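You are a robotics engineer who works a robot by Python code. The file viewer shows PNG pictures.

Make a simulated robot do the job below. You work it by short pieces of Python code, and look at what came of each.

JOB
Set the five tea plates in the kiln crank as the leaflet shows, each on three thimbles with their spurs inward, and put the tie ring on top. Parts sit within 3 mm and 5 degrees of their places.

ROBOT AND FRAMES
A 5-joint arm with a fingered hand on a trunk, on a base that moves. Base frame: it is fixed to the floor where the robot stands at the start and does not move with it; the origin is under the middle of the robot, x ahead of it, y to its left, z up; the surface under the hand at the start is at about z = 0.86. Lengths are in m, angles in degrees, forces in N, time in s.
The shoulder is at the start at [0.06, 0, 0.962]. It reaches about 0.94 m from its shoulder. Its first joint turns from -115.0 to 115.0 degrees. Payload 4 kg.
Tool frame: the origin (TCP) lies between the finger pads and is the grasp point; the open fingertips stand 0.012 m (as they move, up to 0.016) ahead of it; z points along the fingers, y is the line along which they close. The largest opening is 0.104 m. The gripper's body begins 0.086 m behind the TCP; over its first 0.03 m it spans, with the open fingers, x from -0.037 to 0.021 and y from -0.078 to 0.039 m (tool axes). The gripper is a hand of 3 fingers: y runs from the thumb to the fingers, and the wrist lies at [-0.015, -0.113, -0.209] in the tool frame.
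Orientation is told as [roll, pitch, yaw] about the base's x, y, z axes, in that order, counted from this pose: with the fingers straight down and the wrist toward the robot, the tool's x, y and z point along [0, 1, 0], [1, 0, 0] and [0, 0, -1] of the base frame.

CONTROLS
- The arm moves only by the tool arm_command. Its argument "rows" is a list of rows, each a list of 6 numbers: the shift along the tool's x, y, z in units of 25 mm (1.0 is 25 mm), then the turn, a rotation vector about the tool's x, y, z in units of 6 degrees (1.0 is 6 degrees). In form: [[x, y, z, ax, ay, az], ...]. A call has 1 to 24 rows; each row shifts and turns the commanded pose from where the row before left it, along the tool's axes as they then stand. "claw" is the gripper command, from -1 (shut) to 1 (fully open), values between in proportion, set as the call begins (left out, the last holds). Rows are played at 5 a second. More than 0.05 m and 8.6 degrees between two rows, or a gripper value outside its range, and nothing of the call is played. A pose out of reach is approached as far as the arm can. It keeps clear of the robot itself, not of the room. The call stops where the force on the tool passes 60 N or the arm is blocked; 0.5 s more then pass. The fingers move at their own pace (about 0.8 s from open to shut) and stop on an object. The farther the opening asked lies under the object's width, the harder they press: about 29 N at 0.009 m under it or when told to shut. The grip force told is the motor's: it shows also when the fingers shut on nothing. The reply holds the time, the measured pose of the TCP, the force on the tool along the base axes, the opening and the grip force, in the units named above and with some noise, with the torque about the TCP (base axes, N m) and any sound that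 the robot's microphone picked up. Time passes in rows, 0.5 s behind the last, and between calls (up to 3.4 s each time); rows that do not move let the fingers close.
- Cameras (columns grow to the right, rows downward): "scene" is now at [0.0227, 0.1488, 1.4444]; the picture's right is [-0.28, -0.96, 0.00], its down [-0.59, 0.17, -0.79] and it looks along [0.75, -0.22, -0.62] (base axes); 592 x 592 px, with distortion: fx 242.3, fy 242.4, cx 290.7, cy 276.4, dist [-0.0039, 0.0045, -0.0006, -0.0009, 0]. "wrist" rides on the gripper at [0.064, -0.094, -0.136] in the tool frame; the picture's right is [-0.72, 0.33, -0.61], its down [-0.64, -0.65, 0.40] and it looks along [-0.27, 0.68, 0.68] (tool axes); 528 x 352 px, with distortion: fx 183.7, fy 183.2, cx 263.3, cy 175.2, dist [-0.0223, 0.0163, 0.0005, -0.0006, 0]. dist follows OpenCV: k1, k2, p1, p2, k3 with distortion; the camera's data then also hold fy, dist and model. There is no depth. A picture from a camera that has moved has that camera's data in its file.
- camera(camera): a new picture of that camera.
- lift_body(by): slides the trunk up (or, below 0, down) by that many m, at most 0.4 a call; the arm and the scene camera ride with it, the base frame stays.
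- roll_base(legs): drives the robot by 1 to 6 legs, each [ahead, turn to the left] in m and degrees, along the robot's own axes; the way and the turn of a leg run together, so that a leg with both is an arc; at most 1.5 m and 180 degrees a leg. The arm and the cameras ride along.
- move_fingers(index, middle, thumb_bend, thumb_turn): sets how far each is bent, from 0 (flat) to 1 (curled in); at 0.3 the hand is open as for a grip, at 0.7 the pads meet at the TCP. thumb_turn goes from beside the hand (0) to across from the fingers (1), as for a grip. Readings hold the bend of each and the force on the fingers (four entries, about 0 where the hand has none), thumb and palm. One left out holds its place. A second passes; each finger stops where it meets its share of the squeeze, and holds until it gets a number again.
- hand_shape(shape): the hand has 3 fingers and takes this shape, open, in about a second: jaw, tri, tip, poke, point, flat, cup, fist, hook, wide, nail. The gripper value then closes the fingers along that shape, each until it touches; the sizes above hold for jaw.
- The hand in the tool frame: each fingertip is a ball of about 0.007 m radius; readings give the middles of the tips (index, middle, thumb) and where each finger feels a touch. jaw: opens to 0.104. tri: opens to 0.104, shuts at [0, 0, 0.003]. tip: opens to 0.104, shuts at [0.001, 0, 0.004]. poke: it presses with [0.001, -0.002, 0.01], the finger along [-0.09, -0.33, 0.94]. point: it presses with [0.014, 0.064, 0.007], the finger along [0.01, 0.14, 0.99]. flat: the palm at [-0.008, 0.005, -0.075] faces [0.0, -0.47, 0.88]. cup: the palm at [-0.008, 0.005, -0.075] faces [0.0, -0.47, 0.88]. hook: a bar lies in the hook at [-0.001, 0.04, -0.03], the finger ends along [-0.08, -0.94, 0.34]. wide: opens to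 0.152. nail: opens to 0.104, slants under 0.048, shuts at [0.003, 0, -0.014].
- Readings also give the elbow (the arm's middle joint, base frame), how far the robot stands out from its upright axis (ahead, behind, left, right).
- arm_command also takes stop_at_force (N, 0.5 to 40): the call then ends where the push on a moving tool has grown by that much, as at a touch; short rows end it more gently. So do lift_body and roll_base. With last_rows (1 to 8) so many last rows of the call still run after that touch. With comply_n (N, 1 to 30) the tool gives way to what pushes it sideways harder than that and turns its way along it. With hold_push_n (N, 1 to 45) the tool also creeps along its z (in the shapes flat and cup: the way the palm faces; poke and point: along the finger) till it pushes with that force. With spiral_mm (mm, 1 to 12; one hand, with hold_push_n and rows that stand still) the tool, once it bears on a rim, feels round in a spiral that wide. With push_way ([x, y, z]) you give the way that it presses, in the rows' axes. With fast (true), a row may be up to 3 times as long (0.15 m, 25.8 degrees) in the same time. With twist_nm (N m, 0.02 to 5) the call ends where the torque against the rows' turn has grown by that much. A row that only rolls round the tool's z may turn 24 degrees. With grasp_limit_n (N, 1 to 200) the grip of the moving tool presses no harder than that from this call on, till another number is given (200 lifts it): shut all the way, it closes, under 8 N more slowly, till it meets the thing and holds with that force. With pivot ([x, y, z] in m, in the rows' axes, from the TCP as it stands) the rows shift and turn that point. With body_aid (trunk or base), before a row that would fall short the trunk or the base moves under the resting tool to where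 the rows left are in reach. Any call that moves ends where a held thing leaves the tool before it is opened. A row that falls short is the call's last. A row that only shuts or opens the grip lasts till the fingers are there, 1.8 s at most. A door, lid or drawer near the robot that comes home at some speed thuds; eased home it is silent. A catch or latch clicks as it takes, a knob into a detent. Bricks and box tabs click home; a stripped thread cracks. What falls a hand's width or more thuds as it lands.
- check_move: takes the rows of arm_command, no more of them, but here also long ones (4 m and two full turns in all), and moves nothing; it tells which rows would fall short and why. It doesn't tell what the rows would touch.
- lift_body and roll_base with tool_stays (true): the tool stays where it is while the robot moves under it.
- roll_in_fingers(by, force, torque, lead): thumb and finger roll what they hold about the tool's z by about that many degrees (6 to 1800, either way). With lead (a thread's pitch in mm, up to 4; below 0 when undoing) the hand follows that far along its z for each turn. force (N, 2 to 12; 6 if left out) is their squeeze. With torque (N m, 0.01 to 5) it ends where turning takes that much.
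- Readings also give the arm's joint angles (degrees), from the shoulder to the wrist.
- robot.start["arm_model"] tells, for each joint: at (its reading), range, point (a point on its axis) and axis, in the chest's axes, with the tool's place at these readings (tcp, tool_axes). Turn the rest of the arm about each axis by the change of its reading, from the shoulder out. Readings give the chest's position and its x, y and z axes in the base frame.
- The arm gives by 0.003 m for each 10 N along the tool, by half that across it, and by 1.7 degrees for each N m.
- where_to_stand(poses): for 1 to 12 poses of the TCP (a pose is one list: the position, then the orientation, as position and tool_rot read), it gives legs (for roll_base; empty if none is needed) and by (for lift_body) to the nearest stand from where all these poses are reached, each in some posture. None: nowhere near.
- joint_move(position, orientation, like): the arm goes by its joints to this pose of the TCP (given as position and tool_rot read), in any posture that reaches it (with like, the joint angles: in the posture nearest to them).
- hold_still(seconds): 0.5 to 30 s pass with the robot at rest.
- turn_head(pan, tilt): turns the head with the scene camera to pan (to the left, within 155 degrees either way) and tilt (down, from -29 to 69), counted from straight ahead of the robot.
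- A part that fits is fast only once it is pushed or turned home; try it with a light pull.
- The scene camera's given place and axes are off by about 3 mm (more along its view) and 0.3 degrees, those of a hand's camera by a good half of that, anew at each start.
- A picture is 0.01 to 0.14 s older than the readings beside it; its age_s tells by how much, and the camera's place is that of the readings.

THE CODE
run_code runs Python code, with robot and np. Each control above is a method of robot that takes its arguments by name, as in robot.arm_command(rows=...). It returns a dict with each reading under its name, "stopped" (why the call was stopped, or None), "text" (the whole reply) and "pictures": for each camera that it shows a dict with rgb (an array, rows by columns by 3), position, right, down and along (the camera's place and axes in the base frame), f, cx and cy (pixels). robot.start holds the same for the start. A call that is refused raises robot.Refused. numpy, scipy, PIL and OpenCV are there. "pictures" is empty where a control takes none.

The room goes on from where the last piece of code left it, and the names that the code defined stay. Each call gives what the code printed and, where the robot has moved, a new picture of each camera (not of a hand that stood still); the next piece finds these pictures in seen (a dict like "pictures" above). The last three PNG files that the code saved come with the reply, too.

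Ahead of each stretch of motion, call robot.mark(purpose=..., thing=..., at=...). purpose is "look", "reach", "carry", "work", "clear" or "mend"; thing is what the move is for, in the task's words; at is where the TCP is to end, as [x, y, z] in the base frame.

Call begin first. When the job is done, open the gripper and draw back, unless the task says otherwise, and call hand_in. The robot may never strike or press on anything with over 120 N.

Request:
begin()

```text
The code runs in /workdir/runs/start0.
t: 0.0
position: [0.4892, -0.2649, 1.0197]
tool_rot: [0.4, -0.1, -34.1]
wrist_force: [0.5, 0.5, 0.7]
ft_torque: [0.01, 0.01, -0.04]
finger_gap: 0.104
grip_force: 0.1
shape: jaw
bend: [0.3, 0.3, 0.3, 0.97]
finger forces: [0.1, 0.0, 0.0, 0.0, 0.0, 0.0]
fingertips: [[0.0058, 0.0574, 0.0033], [-0.0119, 0.0589, 0.0035], [0.0004, -0.0587, 0.0023]]
joint angles: [33.5, 0.7, 0.0, 107.1, 0.0, 35.3, 0.7]
elbow: [0.0958, -0.0215, 1.3011]
trunk travel left (down, up): [-0.475, 0.515]
robot x, y, heading: [-0.0008, -0.0005, -0.0]
stands out: [0.552, 0.286, 0.326, 0.326]
chest position: [-0.0005, 0.0005, 0.9617]
chest axes: [[1.0, 0.0, 0.0], [0.0, 1.0, 0.0], [0.0, 0.0, 1.0]]
head pan, tilt: [-16.3, 38.2]
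at 0 s; pictures: scene, wrist
```

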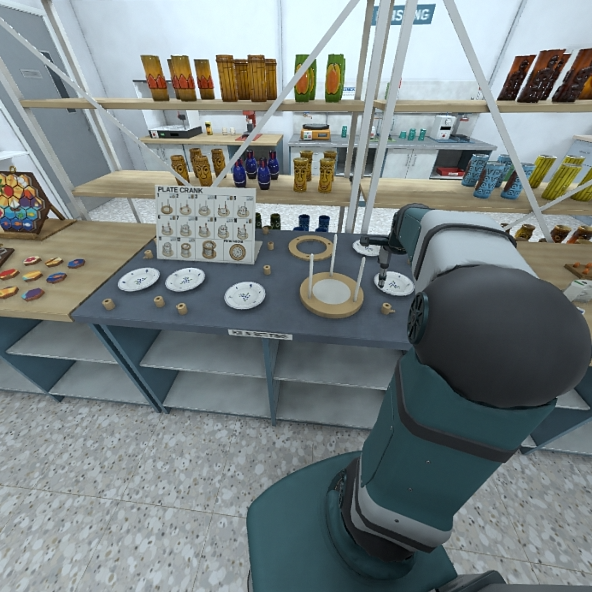

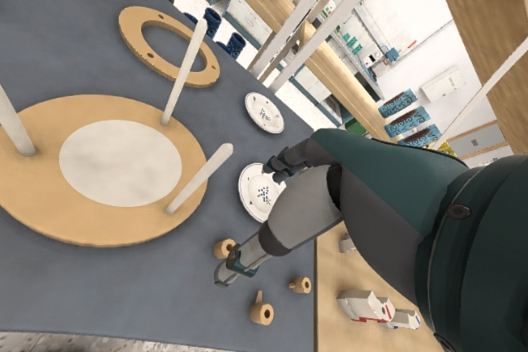

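```python
from PIL import Image
import cv2, json
print(robot.start.keys())
for k,v in robot.start.items():
    if k not in('pictures','text'): print(k,v)
P=robot.start['pictures']
for c in P: print(c,{k:v for k,v in P[c].items() if k!='rgb'})
im=P['scene']['rgb']
Image.fromarray(im[170:280,145:275]).resize((1300,1100),Image.LANCZOS).save('a.png')
Image.fromarray(im[200:360,60:450]).resize((1560,640),Image.LANCZOS).save('b.png')
Image.fromarray(P['wrist']['rgb']).resize((1584,1056),Image.LANCZOS).save('c.png')
```

```text
dict_keys(['stopped', 'text', 't', 'position', 'tool_rot', 'wrist_force', 'ft_torque', 'finger_gap', 'grip_force', 'shape', 'bend', 'finger forces', 'fingertips', 'joint angles', 'elbow', 'trunk travel left (down, up)', 'robot x, y, heading', 'stands out', 'chest position', 'chest axes', 'head pan, tilt', 'pictures', 'arm_model'])
stopped None
t 0.0
position [0.4892, -0.2649, 1.0197]
tool_rot [0.4, -0.1, -34.1]
wrist_force [0.5, 0.5, 0.7]
ft_torque [0.01, 0.01, -0.04]
finger_gap 0.104
grip_force 0.1
shape jaw
bend [0.3, 0.3, 0.3, 0.97]
finger forces [0.1, 0.0, 0.0, 0.0, 0.0, 0.0]
fingertips [[0.0058, 0.0574, 0.0033], [-0.0119, 0.0589, 0.0035], [0.0004, -0.0587, 0.0023]]
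joint angles [33.5, 0.7, 0.0, 107.1, 0.0, 35.3, 0.7]
elbow [0.0958, -0.0215, 1.3011]
trunk travel left (down, up) [-0.475, 0.515]
robot x, y, heading [-0.0008, -0.0005, -0.0]
stands out [0.552, 0.286, 0.326, 0.326]
chest position [-0.0005, 0.0005, 0.9617]
chest axes [[1.0, 0.0, 0.0], [0.0, 1.0, 0.0], [0.0, 0.0, 1.0]]
head pan, tilt [-16.3, 38.2]
arm_model {'at': [33.49, 0.66, 0.0, 107.06, 0.0, 35.28, 0.72], 'range': [[-112.0, 112.0], [-18.0, 155.0], [0.0, 0.0], [2.0, 147.0], [0.0, 0.0], [-115.0, 115.0], [-172.0, 172.0]], 'point': [[0.06, 0.0, -0.0999], [0.06, 0.0, 0.0001], [0.061, -0.0007, 0.1019], [0.0944, -0.0228, 0.339], [0.1941, -0.0887, 0.34], [0.3856, -0.2155, 0.2666], [0.4208, -0.2387, 0.2107]], 'axis': [[0.0, 0.0, -1.0], [0.5518, 0.834, 0.0], [0.0, 0.0, 0.0], [0.5518, 0.834, 0.0], [0.0, 0.0, 0.0], [0.5518, 0.834, 0.0], [0.5019, -0.332, -0.7987]], 'slides': [False, False, False, False, False, False, False], 'tcp': [0.489, -0.2652, 0.0575], 'tool_axes': [[0.5601, 0.8284, 0.0076], [0.8284, -0.5602, -0.0001], [0.0042, 0.0064, -1.0]]}
scene {'position': array([0.0227, 0.1488, 1.4444]), 'right': array([-0.2806, -0.9598,  0.    ]), 'down': array([-0.5933,  0.1734, -0.7861]), 'along': array([ 0.7545, -0.2206, -0.6181]), 'f': 242.3, 'cx': 290.7, 'cy': 276.4, 'fy': 242.4, 'dist': array([-0.0039,  0.0045, -0.0006, -0.0009,  0.    ]), 'model': 'radial', 'age_s': 0.04}
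wrist {'position': array([ 0.4448, -0.1595,  1.1554]), 'right': array([-0.1358, -0.7823,  0.6079]), 'down': array([-0.8976, -0.1626, -0.4096]), 'along': array([ 0.4192, -0.6013, -0.6801]), 'f': 183.7, 'cx': 263.3, 'cy': 175.2, 'fy': 183.2, 'dist': array([-0.0223,  0.0163,  0.0005, -0.0006,  0.    ]), 'model': 'radial', 'age_s': 0.027}
at 0 s; pictures: a.png, b.png, c.png
```

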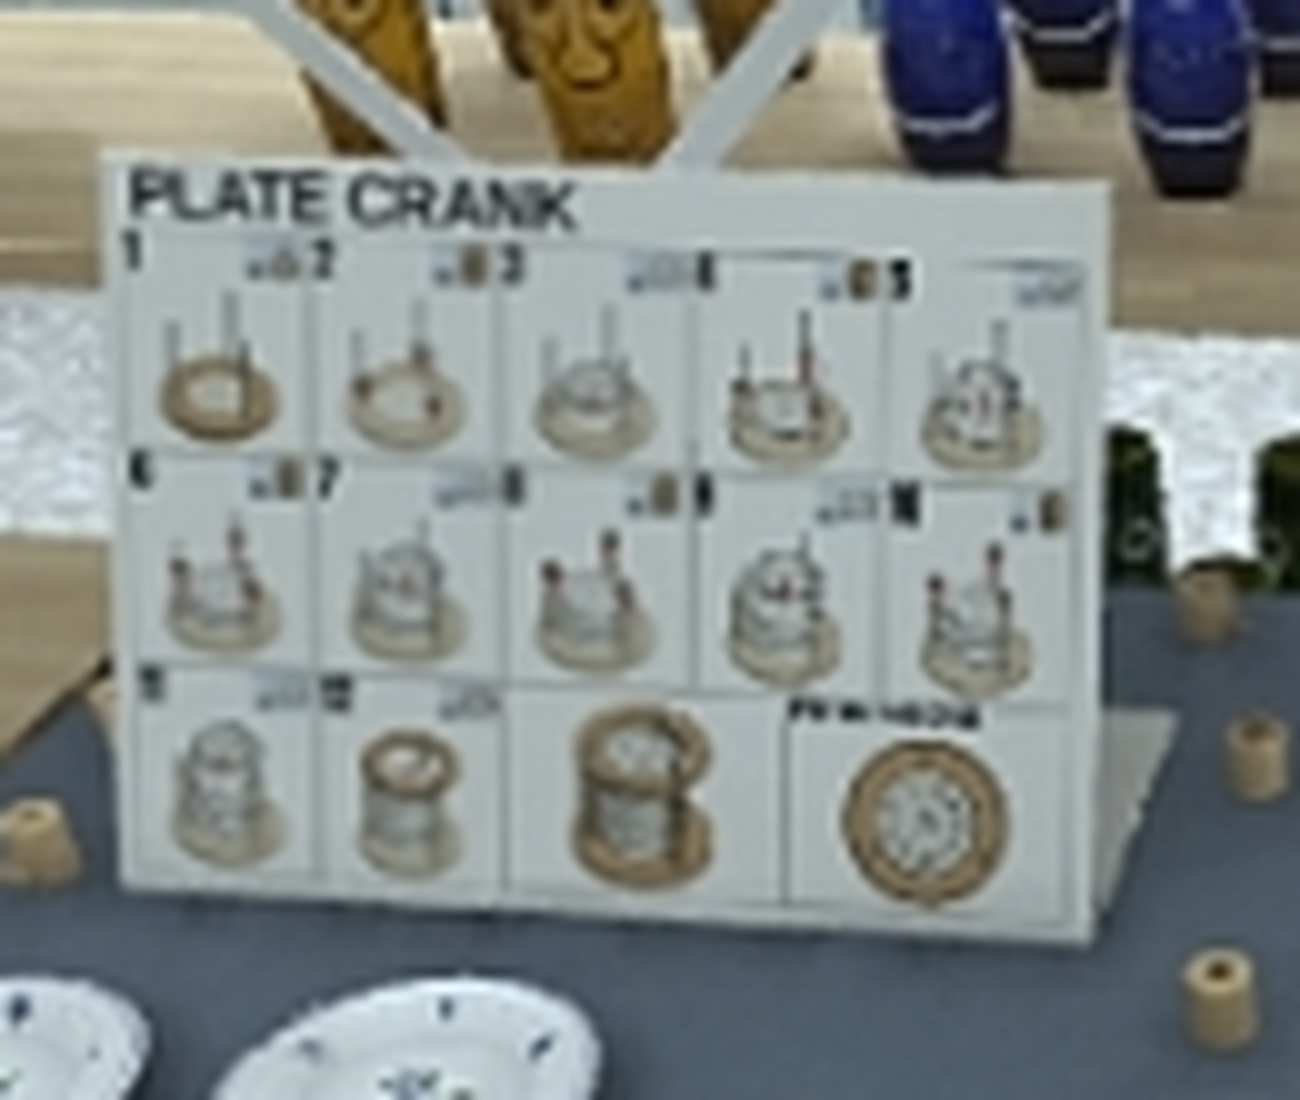

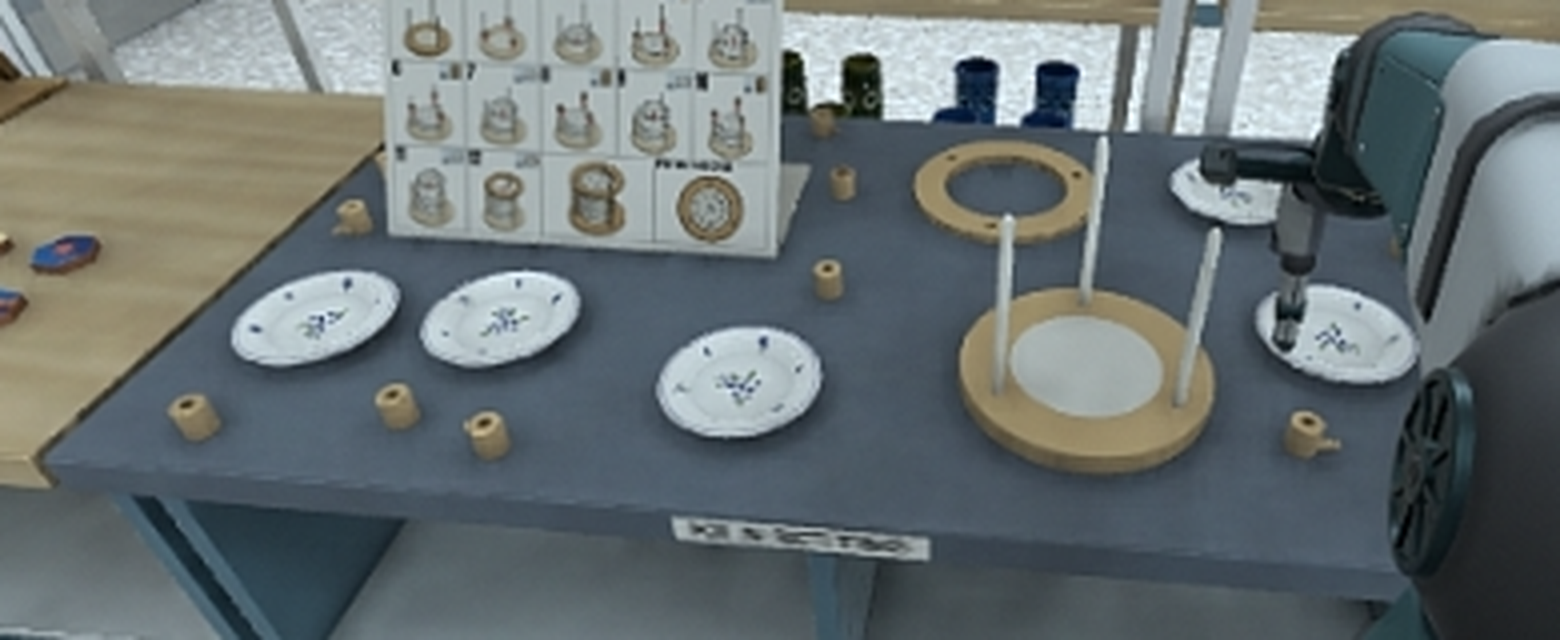

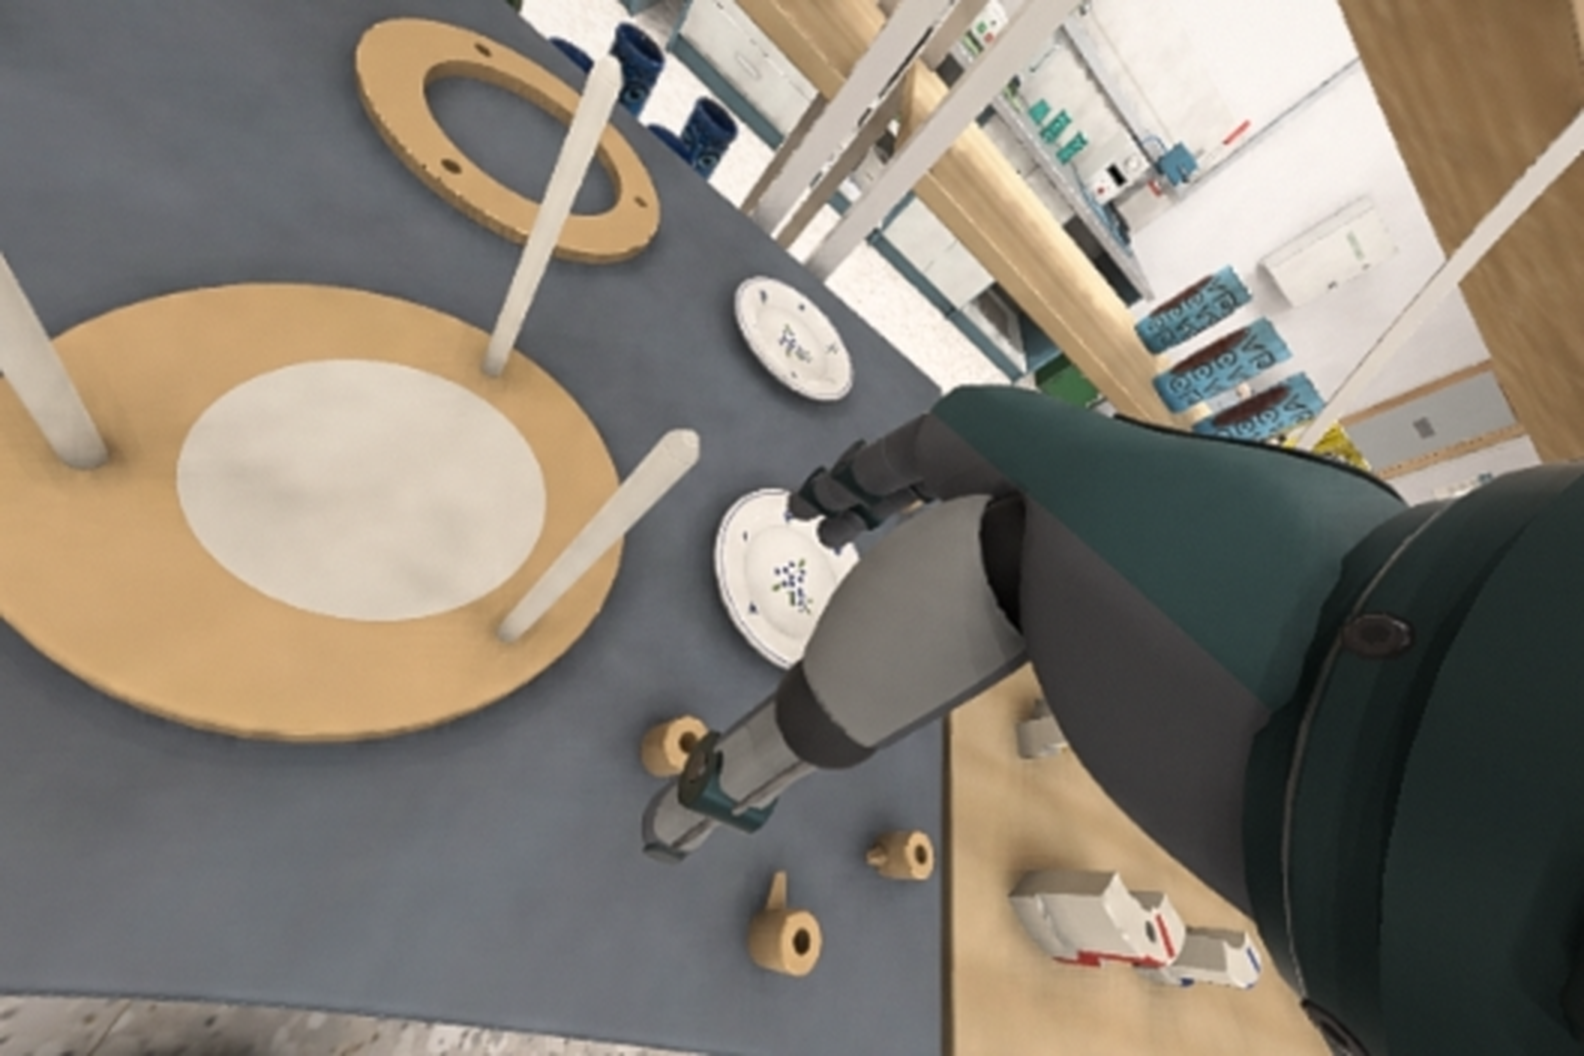

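```python
import time
src='''
import numpy as np, cv2
from PIL import Image, ImageDraw
from scipy.spatial.transform import Rotation as Rot
from scipy.optimize import least_squares
def camR(c):
    R=np.array([c['right'],c['down'],c['along']],float).T
    u,s,vt=np.linalg.svd(R); return u@vt
def proj(c,X):
    X=np.atleast_2d(X); p=(X-c['position'])@camR(c)
    x=p[:,0]/p[:,2]; y=p[:,1]/p[:,2]; k1,k2,p1,p2,k3=c['dist']; r2=x*x+y*y
    d=1+k1*r2+k2*r2*r2
    xd=x*d+2*p1*x*y+p2*(r2+2*x*x); yd=y*d+p1*(r2+2*y*y)+2*p2*x*y
    return np.c_[c['f']*xd+c['cx'],c['fy']*yd+c['cy']]
def ray(c,uv):
    uv=np.atleast_2d(np.array(uv,float))
    K=np.array([[c['f'],0,c['cx']],[0,c['fy'],c['cy']],[0,0,1]])
    n=cv2.undistortPointsIter(uv[:,None,:],K,np.array(c['dist']),None,None,(3,50,1e-9))[:,0]
    d=np.c_[n,np.ones(len(n))]@camR(c).T
    return d/np.linalg.norm(d,axis=1)[:,None]
def onz(c,uv,z):
    d=ray(c,uv); t=(z-c['position'][2])/d[:,2]
    return c['position']+d*t[:,None]
def tri(obs):
    A=np.zeros((3,3)); b=np.zeros(3)
    for c,uv in obs:
        d=ray(c,uv)[0]; M=np.eye(3)-np.outer(d,d); A+=M; b+=M@c['position']
    X=np.linalg.solve(A,b)
    return X,[np.round(proj(c,X)[0]-uv,2) for c,uv in obs]
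def crop(im,x0,y0,x1,y1,s,name=None,grid=0,pts=None,lines=None,interp=Image.BICUBIC):
    I=Image.fromarray(np.clip(im,0,255).astype(np.uint8)).crop((x0,y0,x1,y1)).resize(((x1-x0)*s,(y1-y0)*s),interp)
    D=ImageDraw.Draw(I)
    f=lambda p:((p[0]-x0+.5)*s,(p[1]-y0+.5)*s)
    if grid:
        for x in range((x0//grid+1)*grid,x1,grid):
            D.line([f((x,y0)),f((x,y0+8/s))],fill=(255,0,0)); D.text(f((x,y0+8/s)),str(x),fill=(255,255,0))
        for y in range((y0//grid+1)*grid,y1,grid):
            D.line([f((x0,y)),f((x0+8/s,y))],fill=(255,0,0)); D.text(f((x0+8/s,y)),str(y),fill=(255,255,0))
    if pts is not None:
        for p in pts:
            a,b=f(p); D.ellipse([a-1.2,b-1.2,a+1.2,b+1.2],fill=(255,0,0))
    if lines is not None:
        for L in lines: D.line([f(p) for p in L],fill=(0,255,0))
    if name: I.save(name)
    return I
def rectify(c,z,x0,x1,y0,y1,res=0.001,im=None):
    xs=np.arange(x1,x0,-res); ys=np.arange(y1,y0,-res)
    X,Y=np.meshgrid(xs,ys,indexing='ij'); Pp=np.c_[X.ravel(),Y.ravel(),np.full(X.size,z)]
    uv=proj(c,Pp).astype(np.float32); bad=((Pp-c['position'])@c['along'])<0.02; uv[bad]=-10
    return cv2.remap((c['rgb'] if im is None else im).astype(np.float32),uv[:,0].reshape(X.shape),uv[:,1].reshape(X.shape),cv2.INTER_CUBIC).clip(0,255).astype(np.uint8)
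R0=np.array([[0,1,0],[1,0,0],[0,0,-1.]]).T
def rpy2R(r): return Rot.from_euler('xyz',r,degrees=True).as_matrix()@R0
def R2rpy(R): return Rot.from_matrix(R@R0.T).as_euler('xyz',degrees=True)
'''
open('lib1.py','w').write(src); exec(src)
np.set_printoptions(precision=4,suppress=True,linewidth=160)
print(rpy2R(robot.start['tool_rot']).T)
S0,W0=P['scene'],P['wrist']
def avgpic(cam,n=8):
    L=[robot.camera(camera=cam) for i in range(n)]
    cs=[l['pictures'][cam] for l in L]
    c=dict(cs[0]); c['rgb']=np.mean([x['rgb'].astype(np.float32) for x in cs],0)
    for k in('position','right','down','along'): c[k]=np.mean([x[k] for x in cs],0)
    c['std']=np.std([x['position'] for x in cs],0); c['L']=L
    return c
r=robot.camera(camera='scene'); print(r.keys()); print(r['text'])
S0a=avgpic('scene'); W0a=avgpic('wrist'); print(S0a['std'],W0a['std'],S0a['position'],W0a['position'])
print(S0a['L'][-1]['text'])
crop(S0a['rgb'],280,215,430,330,9,'a.png',grid=10)
crop(W0a['rgb'],0,0,330,352,4,'b.png',grid=20)
Image.fromarray(rectify(S0a,0.86,0.3,1.15,-0.7,0.8)).save('c.png')
```

```text
[[ 0.5606  0.828   0.007 ]
 [ 0.8281 -0.5606  0.0017]
 [ 0.0054  0.0048 -1.    ]]
dict_keys(['stopped', 'text', 'taken', 'pictures'])
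taken
[0. 0. 0.] [0. 0. 0.] [0.0227 0.1488 1.4444] [ 0.4448 -0.1595  1.1554]
taken
at 0 s; pictures: a.png, b.png, c.png
```

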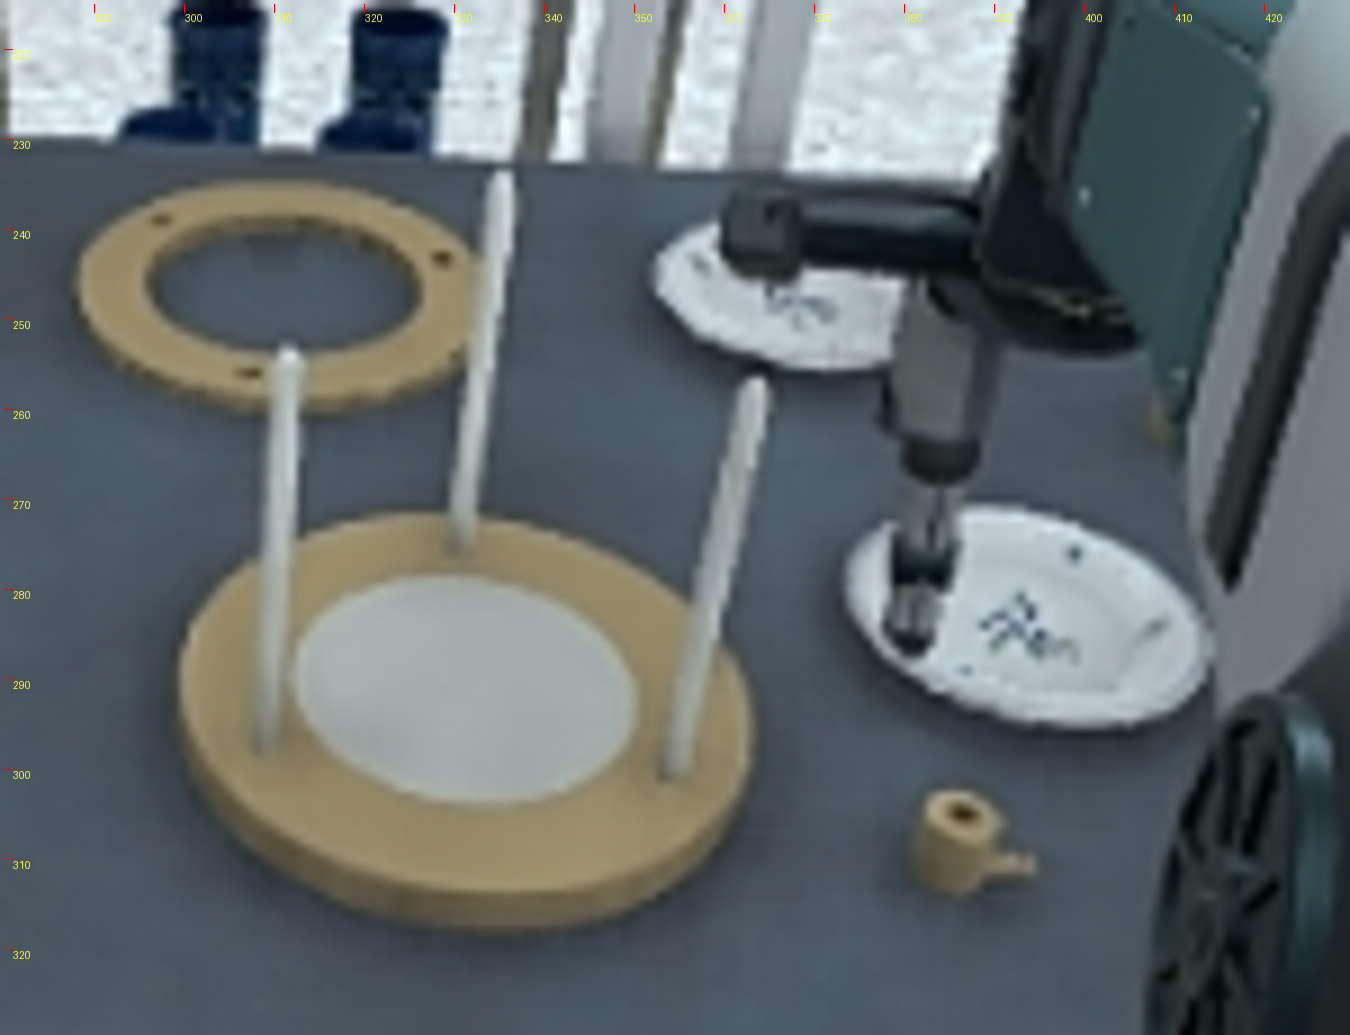

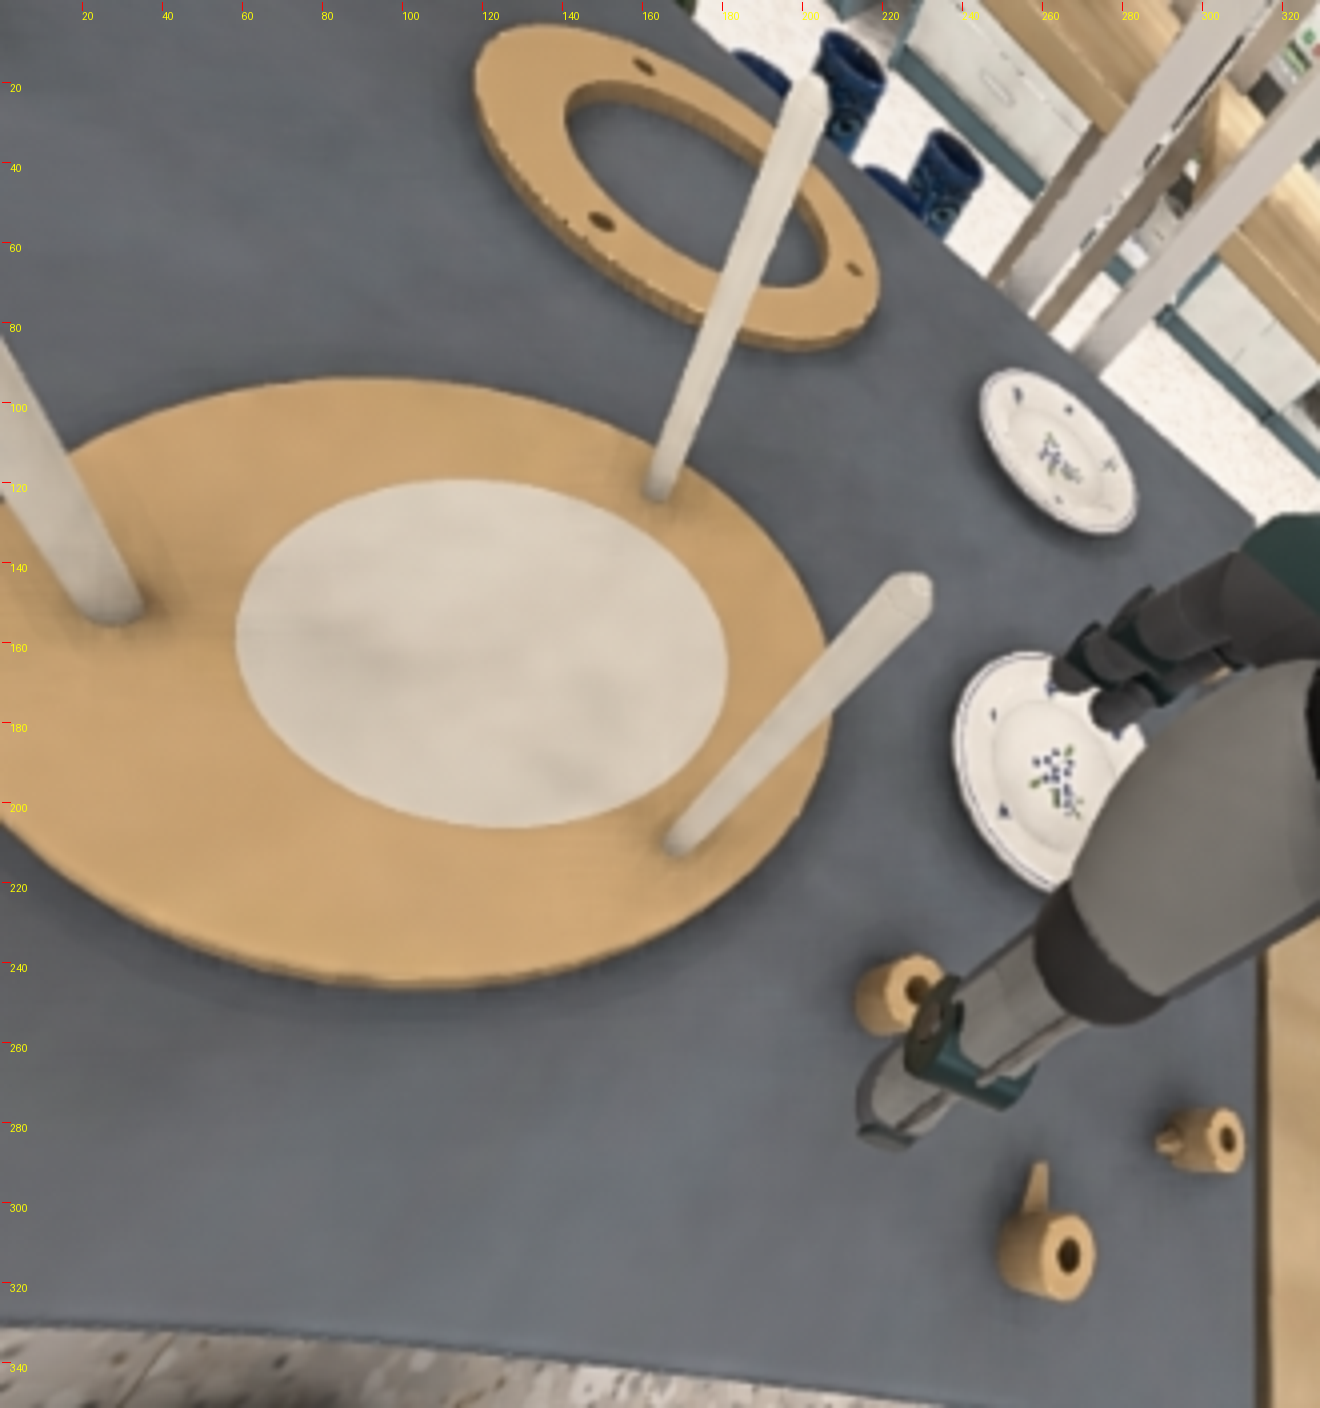

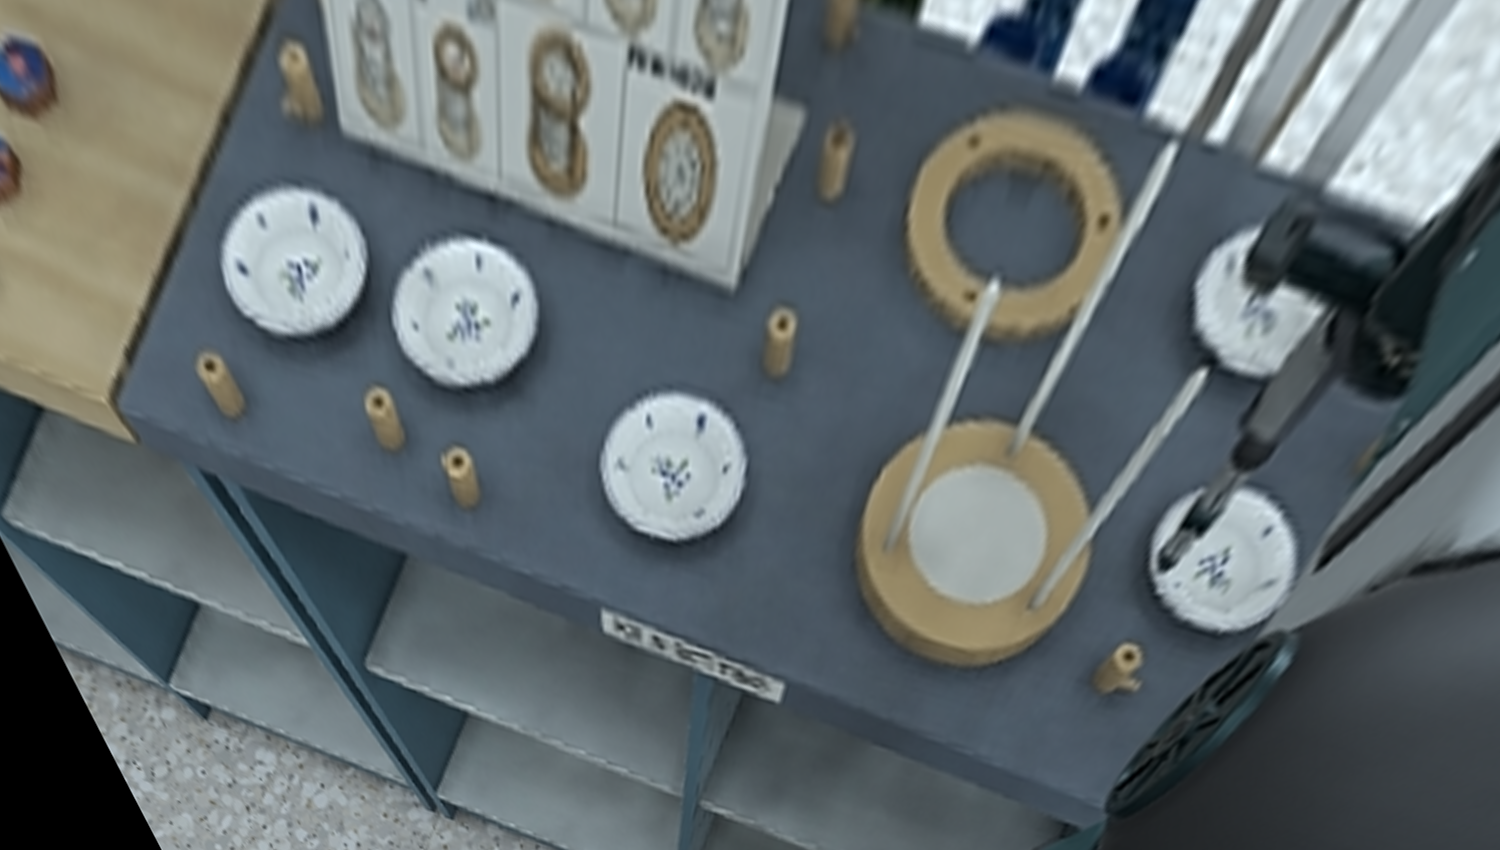

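```python
s=lambda x,y:(280+x/9-.5,215+y/9-.5)
w=lambda x,y:(x/4-.5,y/4-.5)
for n,a,b in [('farbase',s(461,548),w(657,495)),('fartip',s(502,173),w(815,78)),('rbase',s(674,774),w(679,845)),('rtip',s(757,379),w(918,586)),('lbase',s(265,747),w(110,606)),
              ('h1',s(160,219),w(644,66)),('h2',s(441,259),w(854,269)),('h3',s(251,373),w(601,221)),('th',s(963,812),w(918,990))]:
    print(n,tri([(S0a,a),(W0a,b)]))
print('ltip',[onz(S0a,s(289,349),z) for z in (1.01,1.02,1.03)])
crop(W0a['rgb'],200,225,330,335,10,'a.png',grid=10)
crop(S0a['rgb'],90,215,290,325,7,'b.png',grid=10)
```

```text
farbase (array([ 0.674 , -0.1991,  0.8813]), [array([-0.07, -0.08]), array([0.08, 0.24])])
fartip (array([ 0.6765, -0.1977,  1.0562]), [array([ 0.02, -0.07]), array([-0.16,  0.17])])
rbase (array([ 0.5244, -0.2186,  0.8826]), [array([-0.15, -0.03]), array([0.29, 0.21])])
rtip (array([ 0.5233, -0.2165,  1.0583]), [array([0.08, 0.01]), array([-0.23, -0.21])])
lbase (array([ 0.5827, -0.0786,  0.8816]), [array([-0.2 , -0.22]), array([0.64, 0.91])])
h1 (array([ 0.9936, -0.1678,  0.8704]), [array([ 0.01, -0.09]), array([-0.08,  0.18])])
h2 (array([ 0.9206, -0.2981,  0.8657]), [array([ 0.  , -0.07]), array([-0.06,  0.11])])
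h3 (array([ 0.8331, -0.162 ,  0.8761]), [array([-0.04, -0.22]), array([-0.09,  0.52])])
th (array([ 0.4702, -0.3036,  0.8906]), [array([-0.07,  0.02]), array([0.14, 0.03])])
ltip [array([[ 0.6521, -0.1071,  1.01  ]]), array([[ 0.6376, -0.1012,  1.02  ]]), array([[ 0.6231, -0.0954,  1.03  ]])]
at 0 s; pictures: a.png, b.png
```

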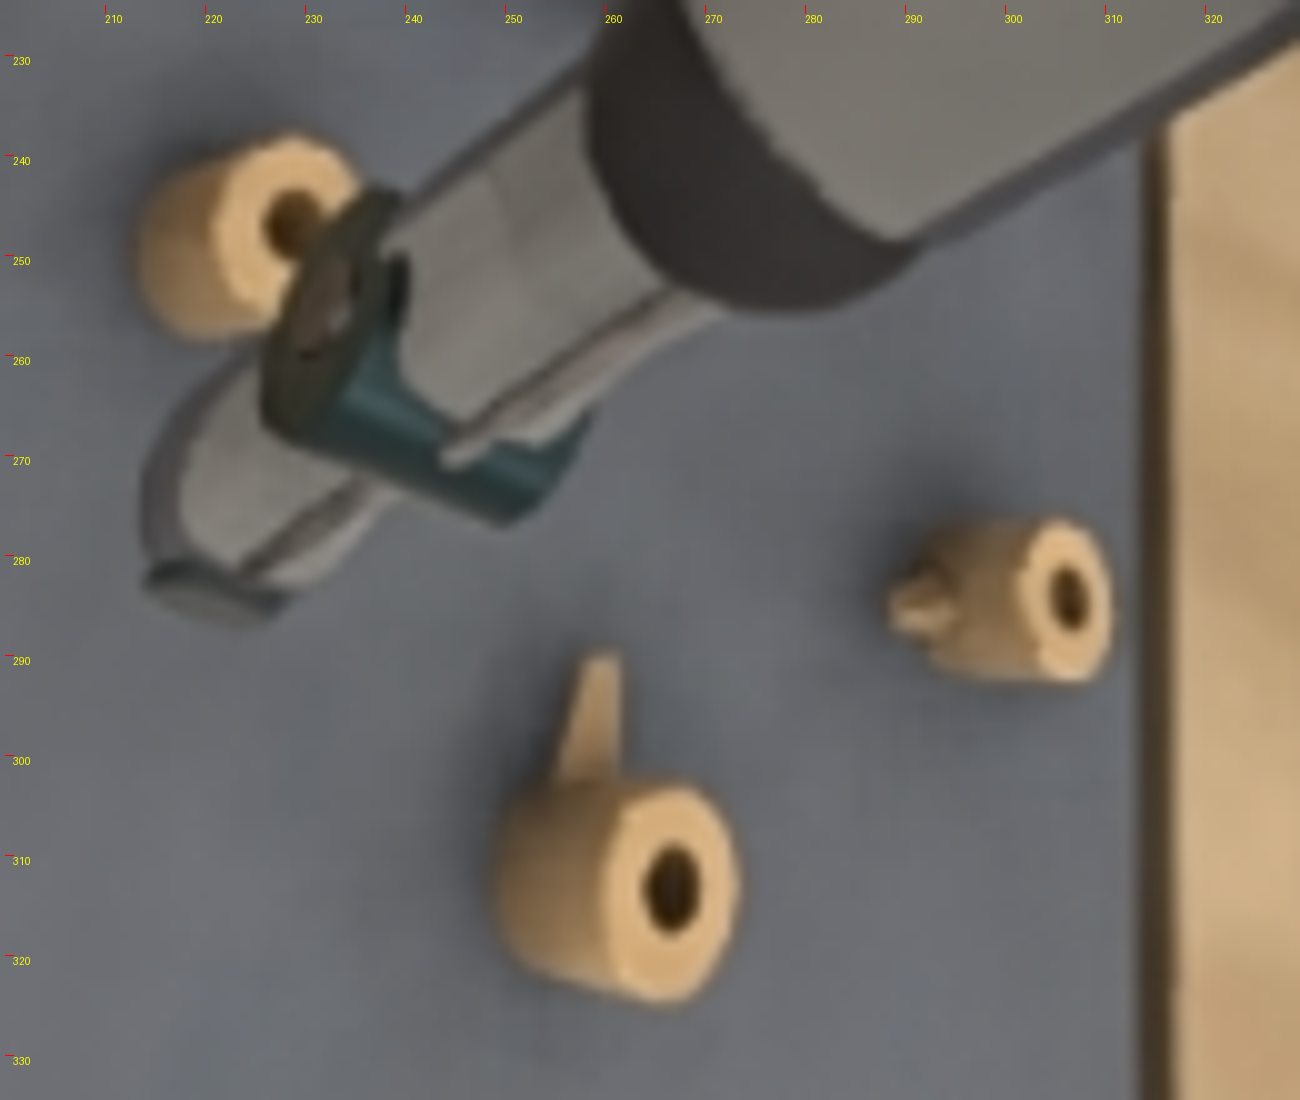

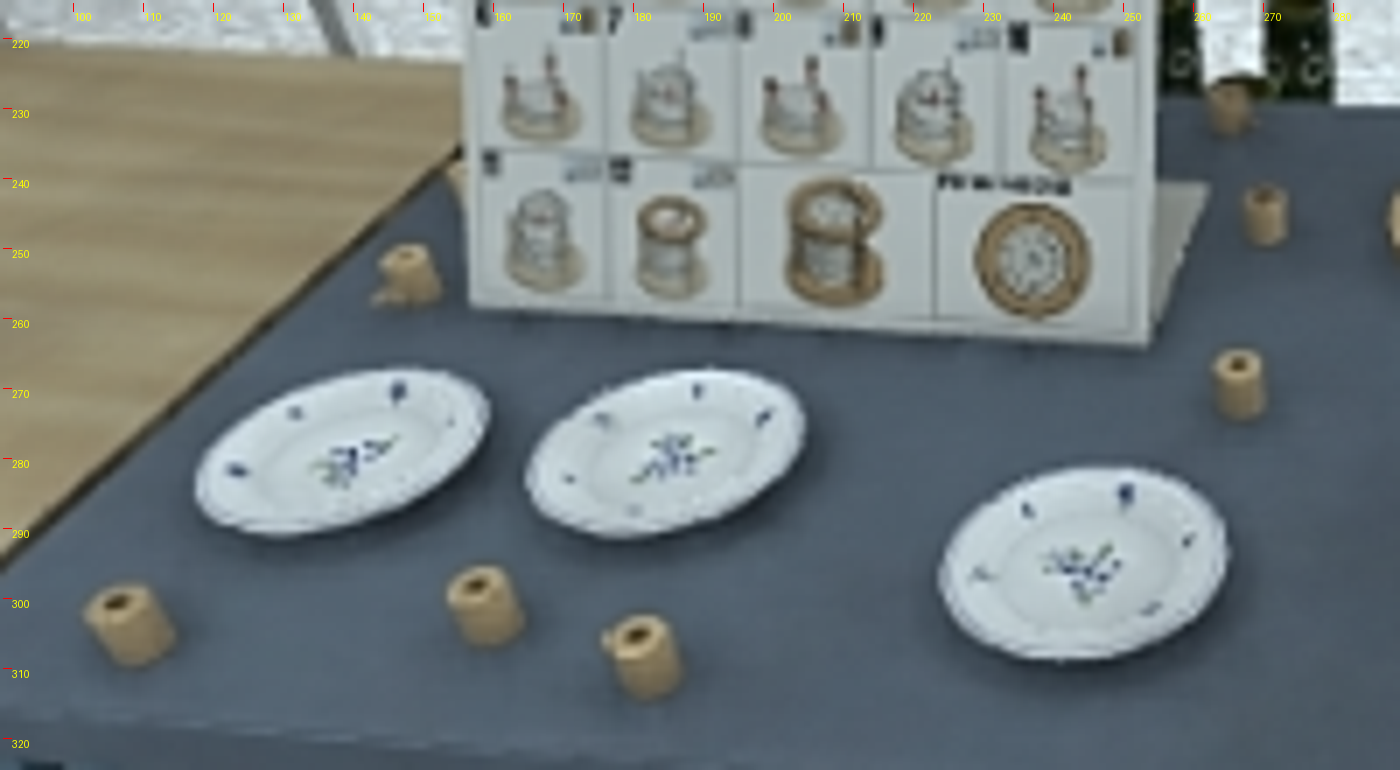

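```python
ZT=0.86
e=onz(S0a,[(71,314.5),(225,326),(405,343)],ZT); print(e)
e2=onz(W0a,[(0,330),(150,338),(290,350)],ZT); print(e2)
print('back',onz(S0a,[(280,229),(350,232)],ZT), 'left',onz(S0a,[(90,295),(155,236)],ZT),'right',onz(W0a,[(314,240),(314,330)],ZT))
print('leaf',onz(S0a,[(156.3,257.5),(253,263.5),(261.5,240.5)],ZT))
A=np.vstack([e,e2]); d=np.linalg.svd(A[:,:2]-A[:,:2].mean(0))[2][0]; print(np.degrees(np.arctan2(d[0],d[1])))
Image.fromarray(rectify(W0a,0.875,0.3,1.15,-0.7,0.2)).save('a.png')
Image.fromarray(rectify(S0a,0.25,-0.3,0.7,-0.5,0.6)).save('b.png')
crop(S0a['rgb'],0,280,592,592,2,'c.png',grid=40)
```

```text
[[ 0.7434  0.6806  0.86  ]
 [ 0.5546  0.2051  0.86  ]
 [ 0.3436 -0.29    0.86  ]]
[[ 0.426  -0.1056  0.86  ]
 [ 0.3833 -0.2142  0.86  ]
 [ 0.3062 -0.4213  0.86  ]]
back [[ 1.1336 -0.1181  0.86  ]
 [ 1.002  -0.4521  0.86  ]] left [[0.8328 0.6538 0.86  ]
 [1.2342 0.4937 0.86  ]] right [[ 0.4731 -0.5533  0.86  ]
 [ 0.3135 -0.4886  0.86  ]]
leaf [[ 1.0259  0.4613  0.86  ]
 [ 0.8641  0.0671  0.86  ]
 [ 1.0432 -0.0034  0.86  ]]
-158.03738191493133
at 0 s; pictures: a.png, b.png, c.png
```

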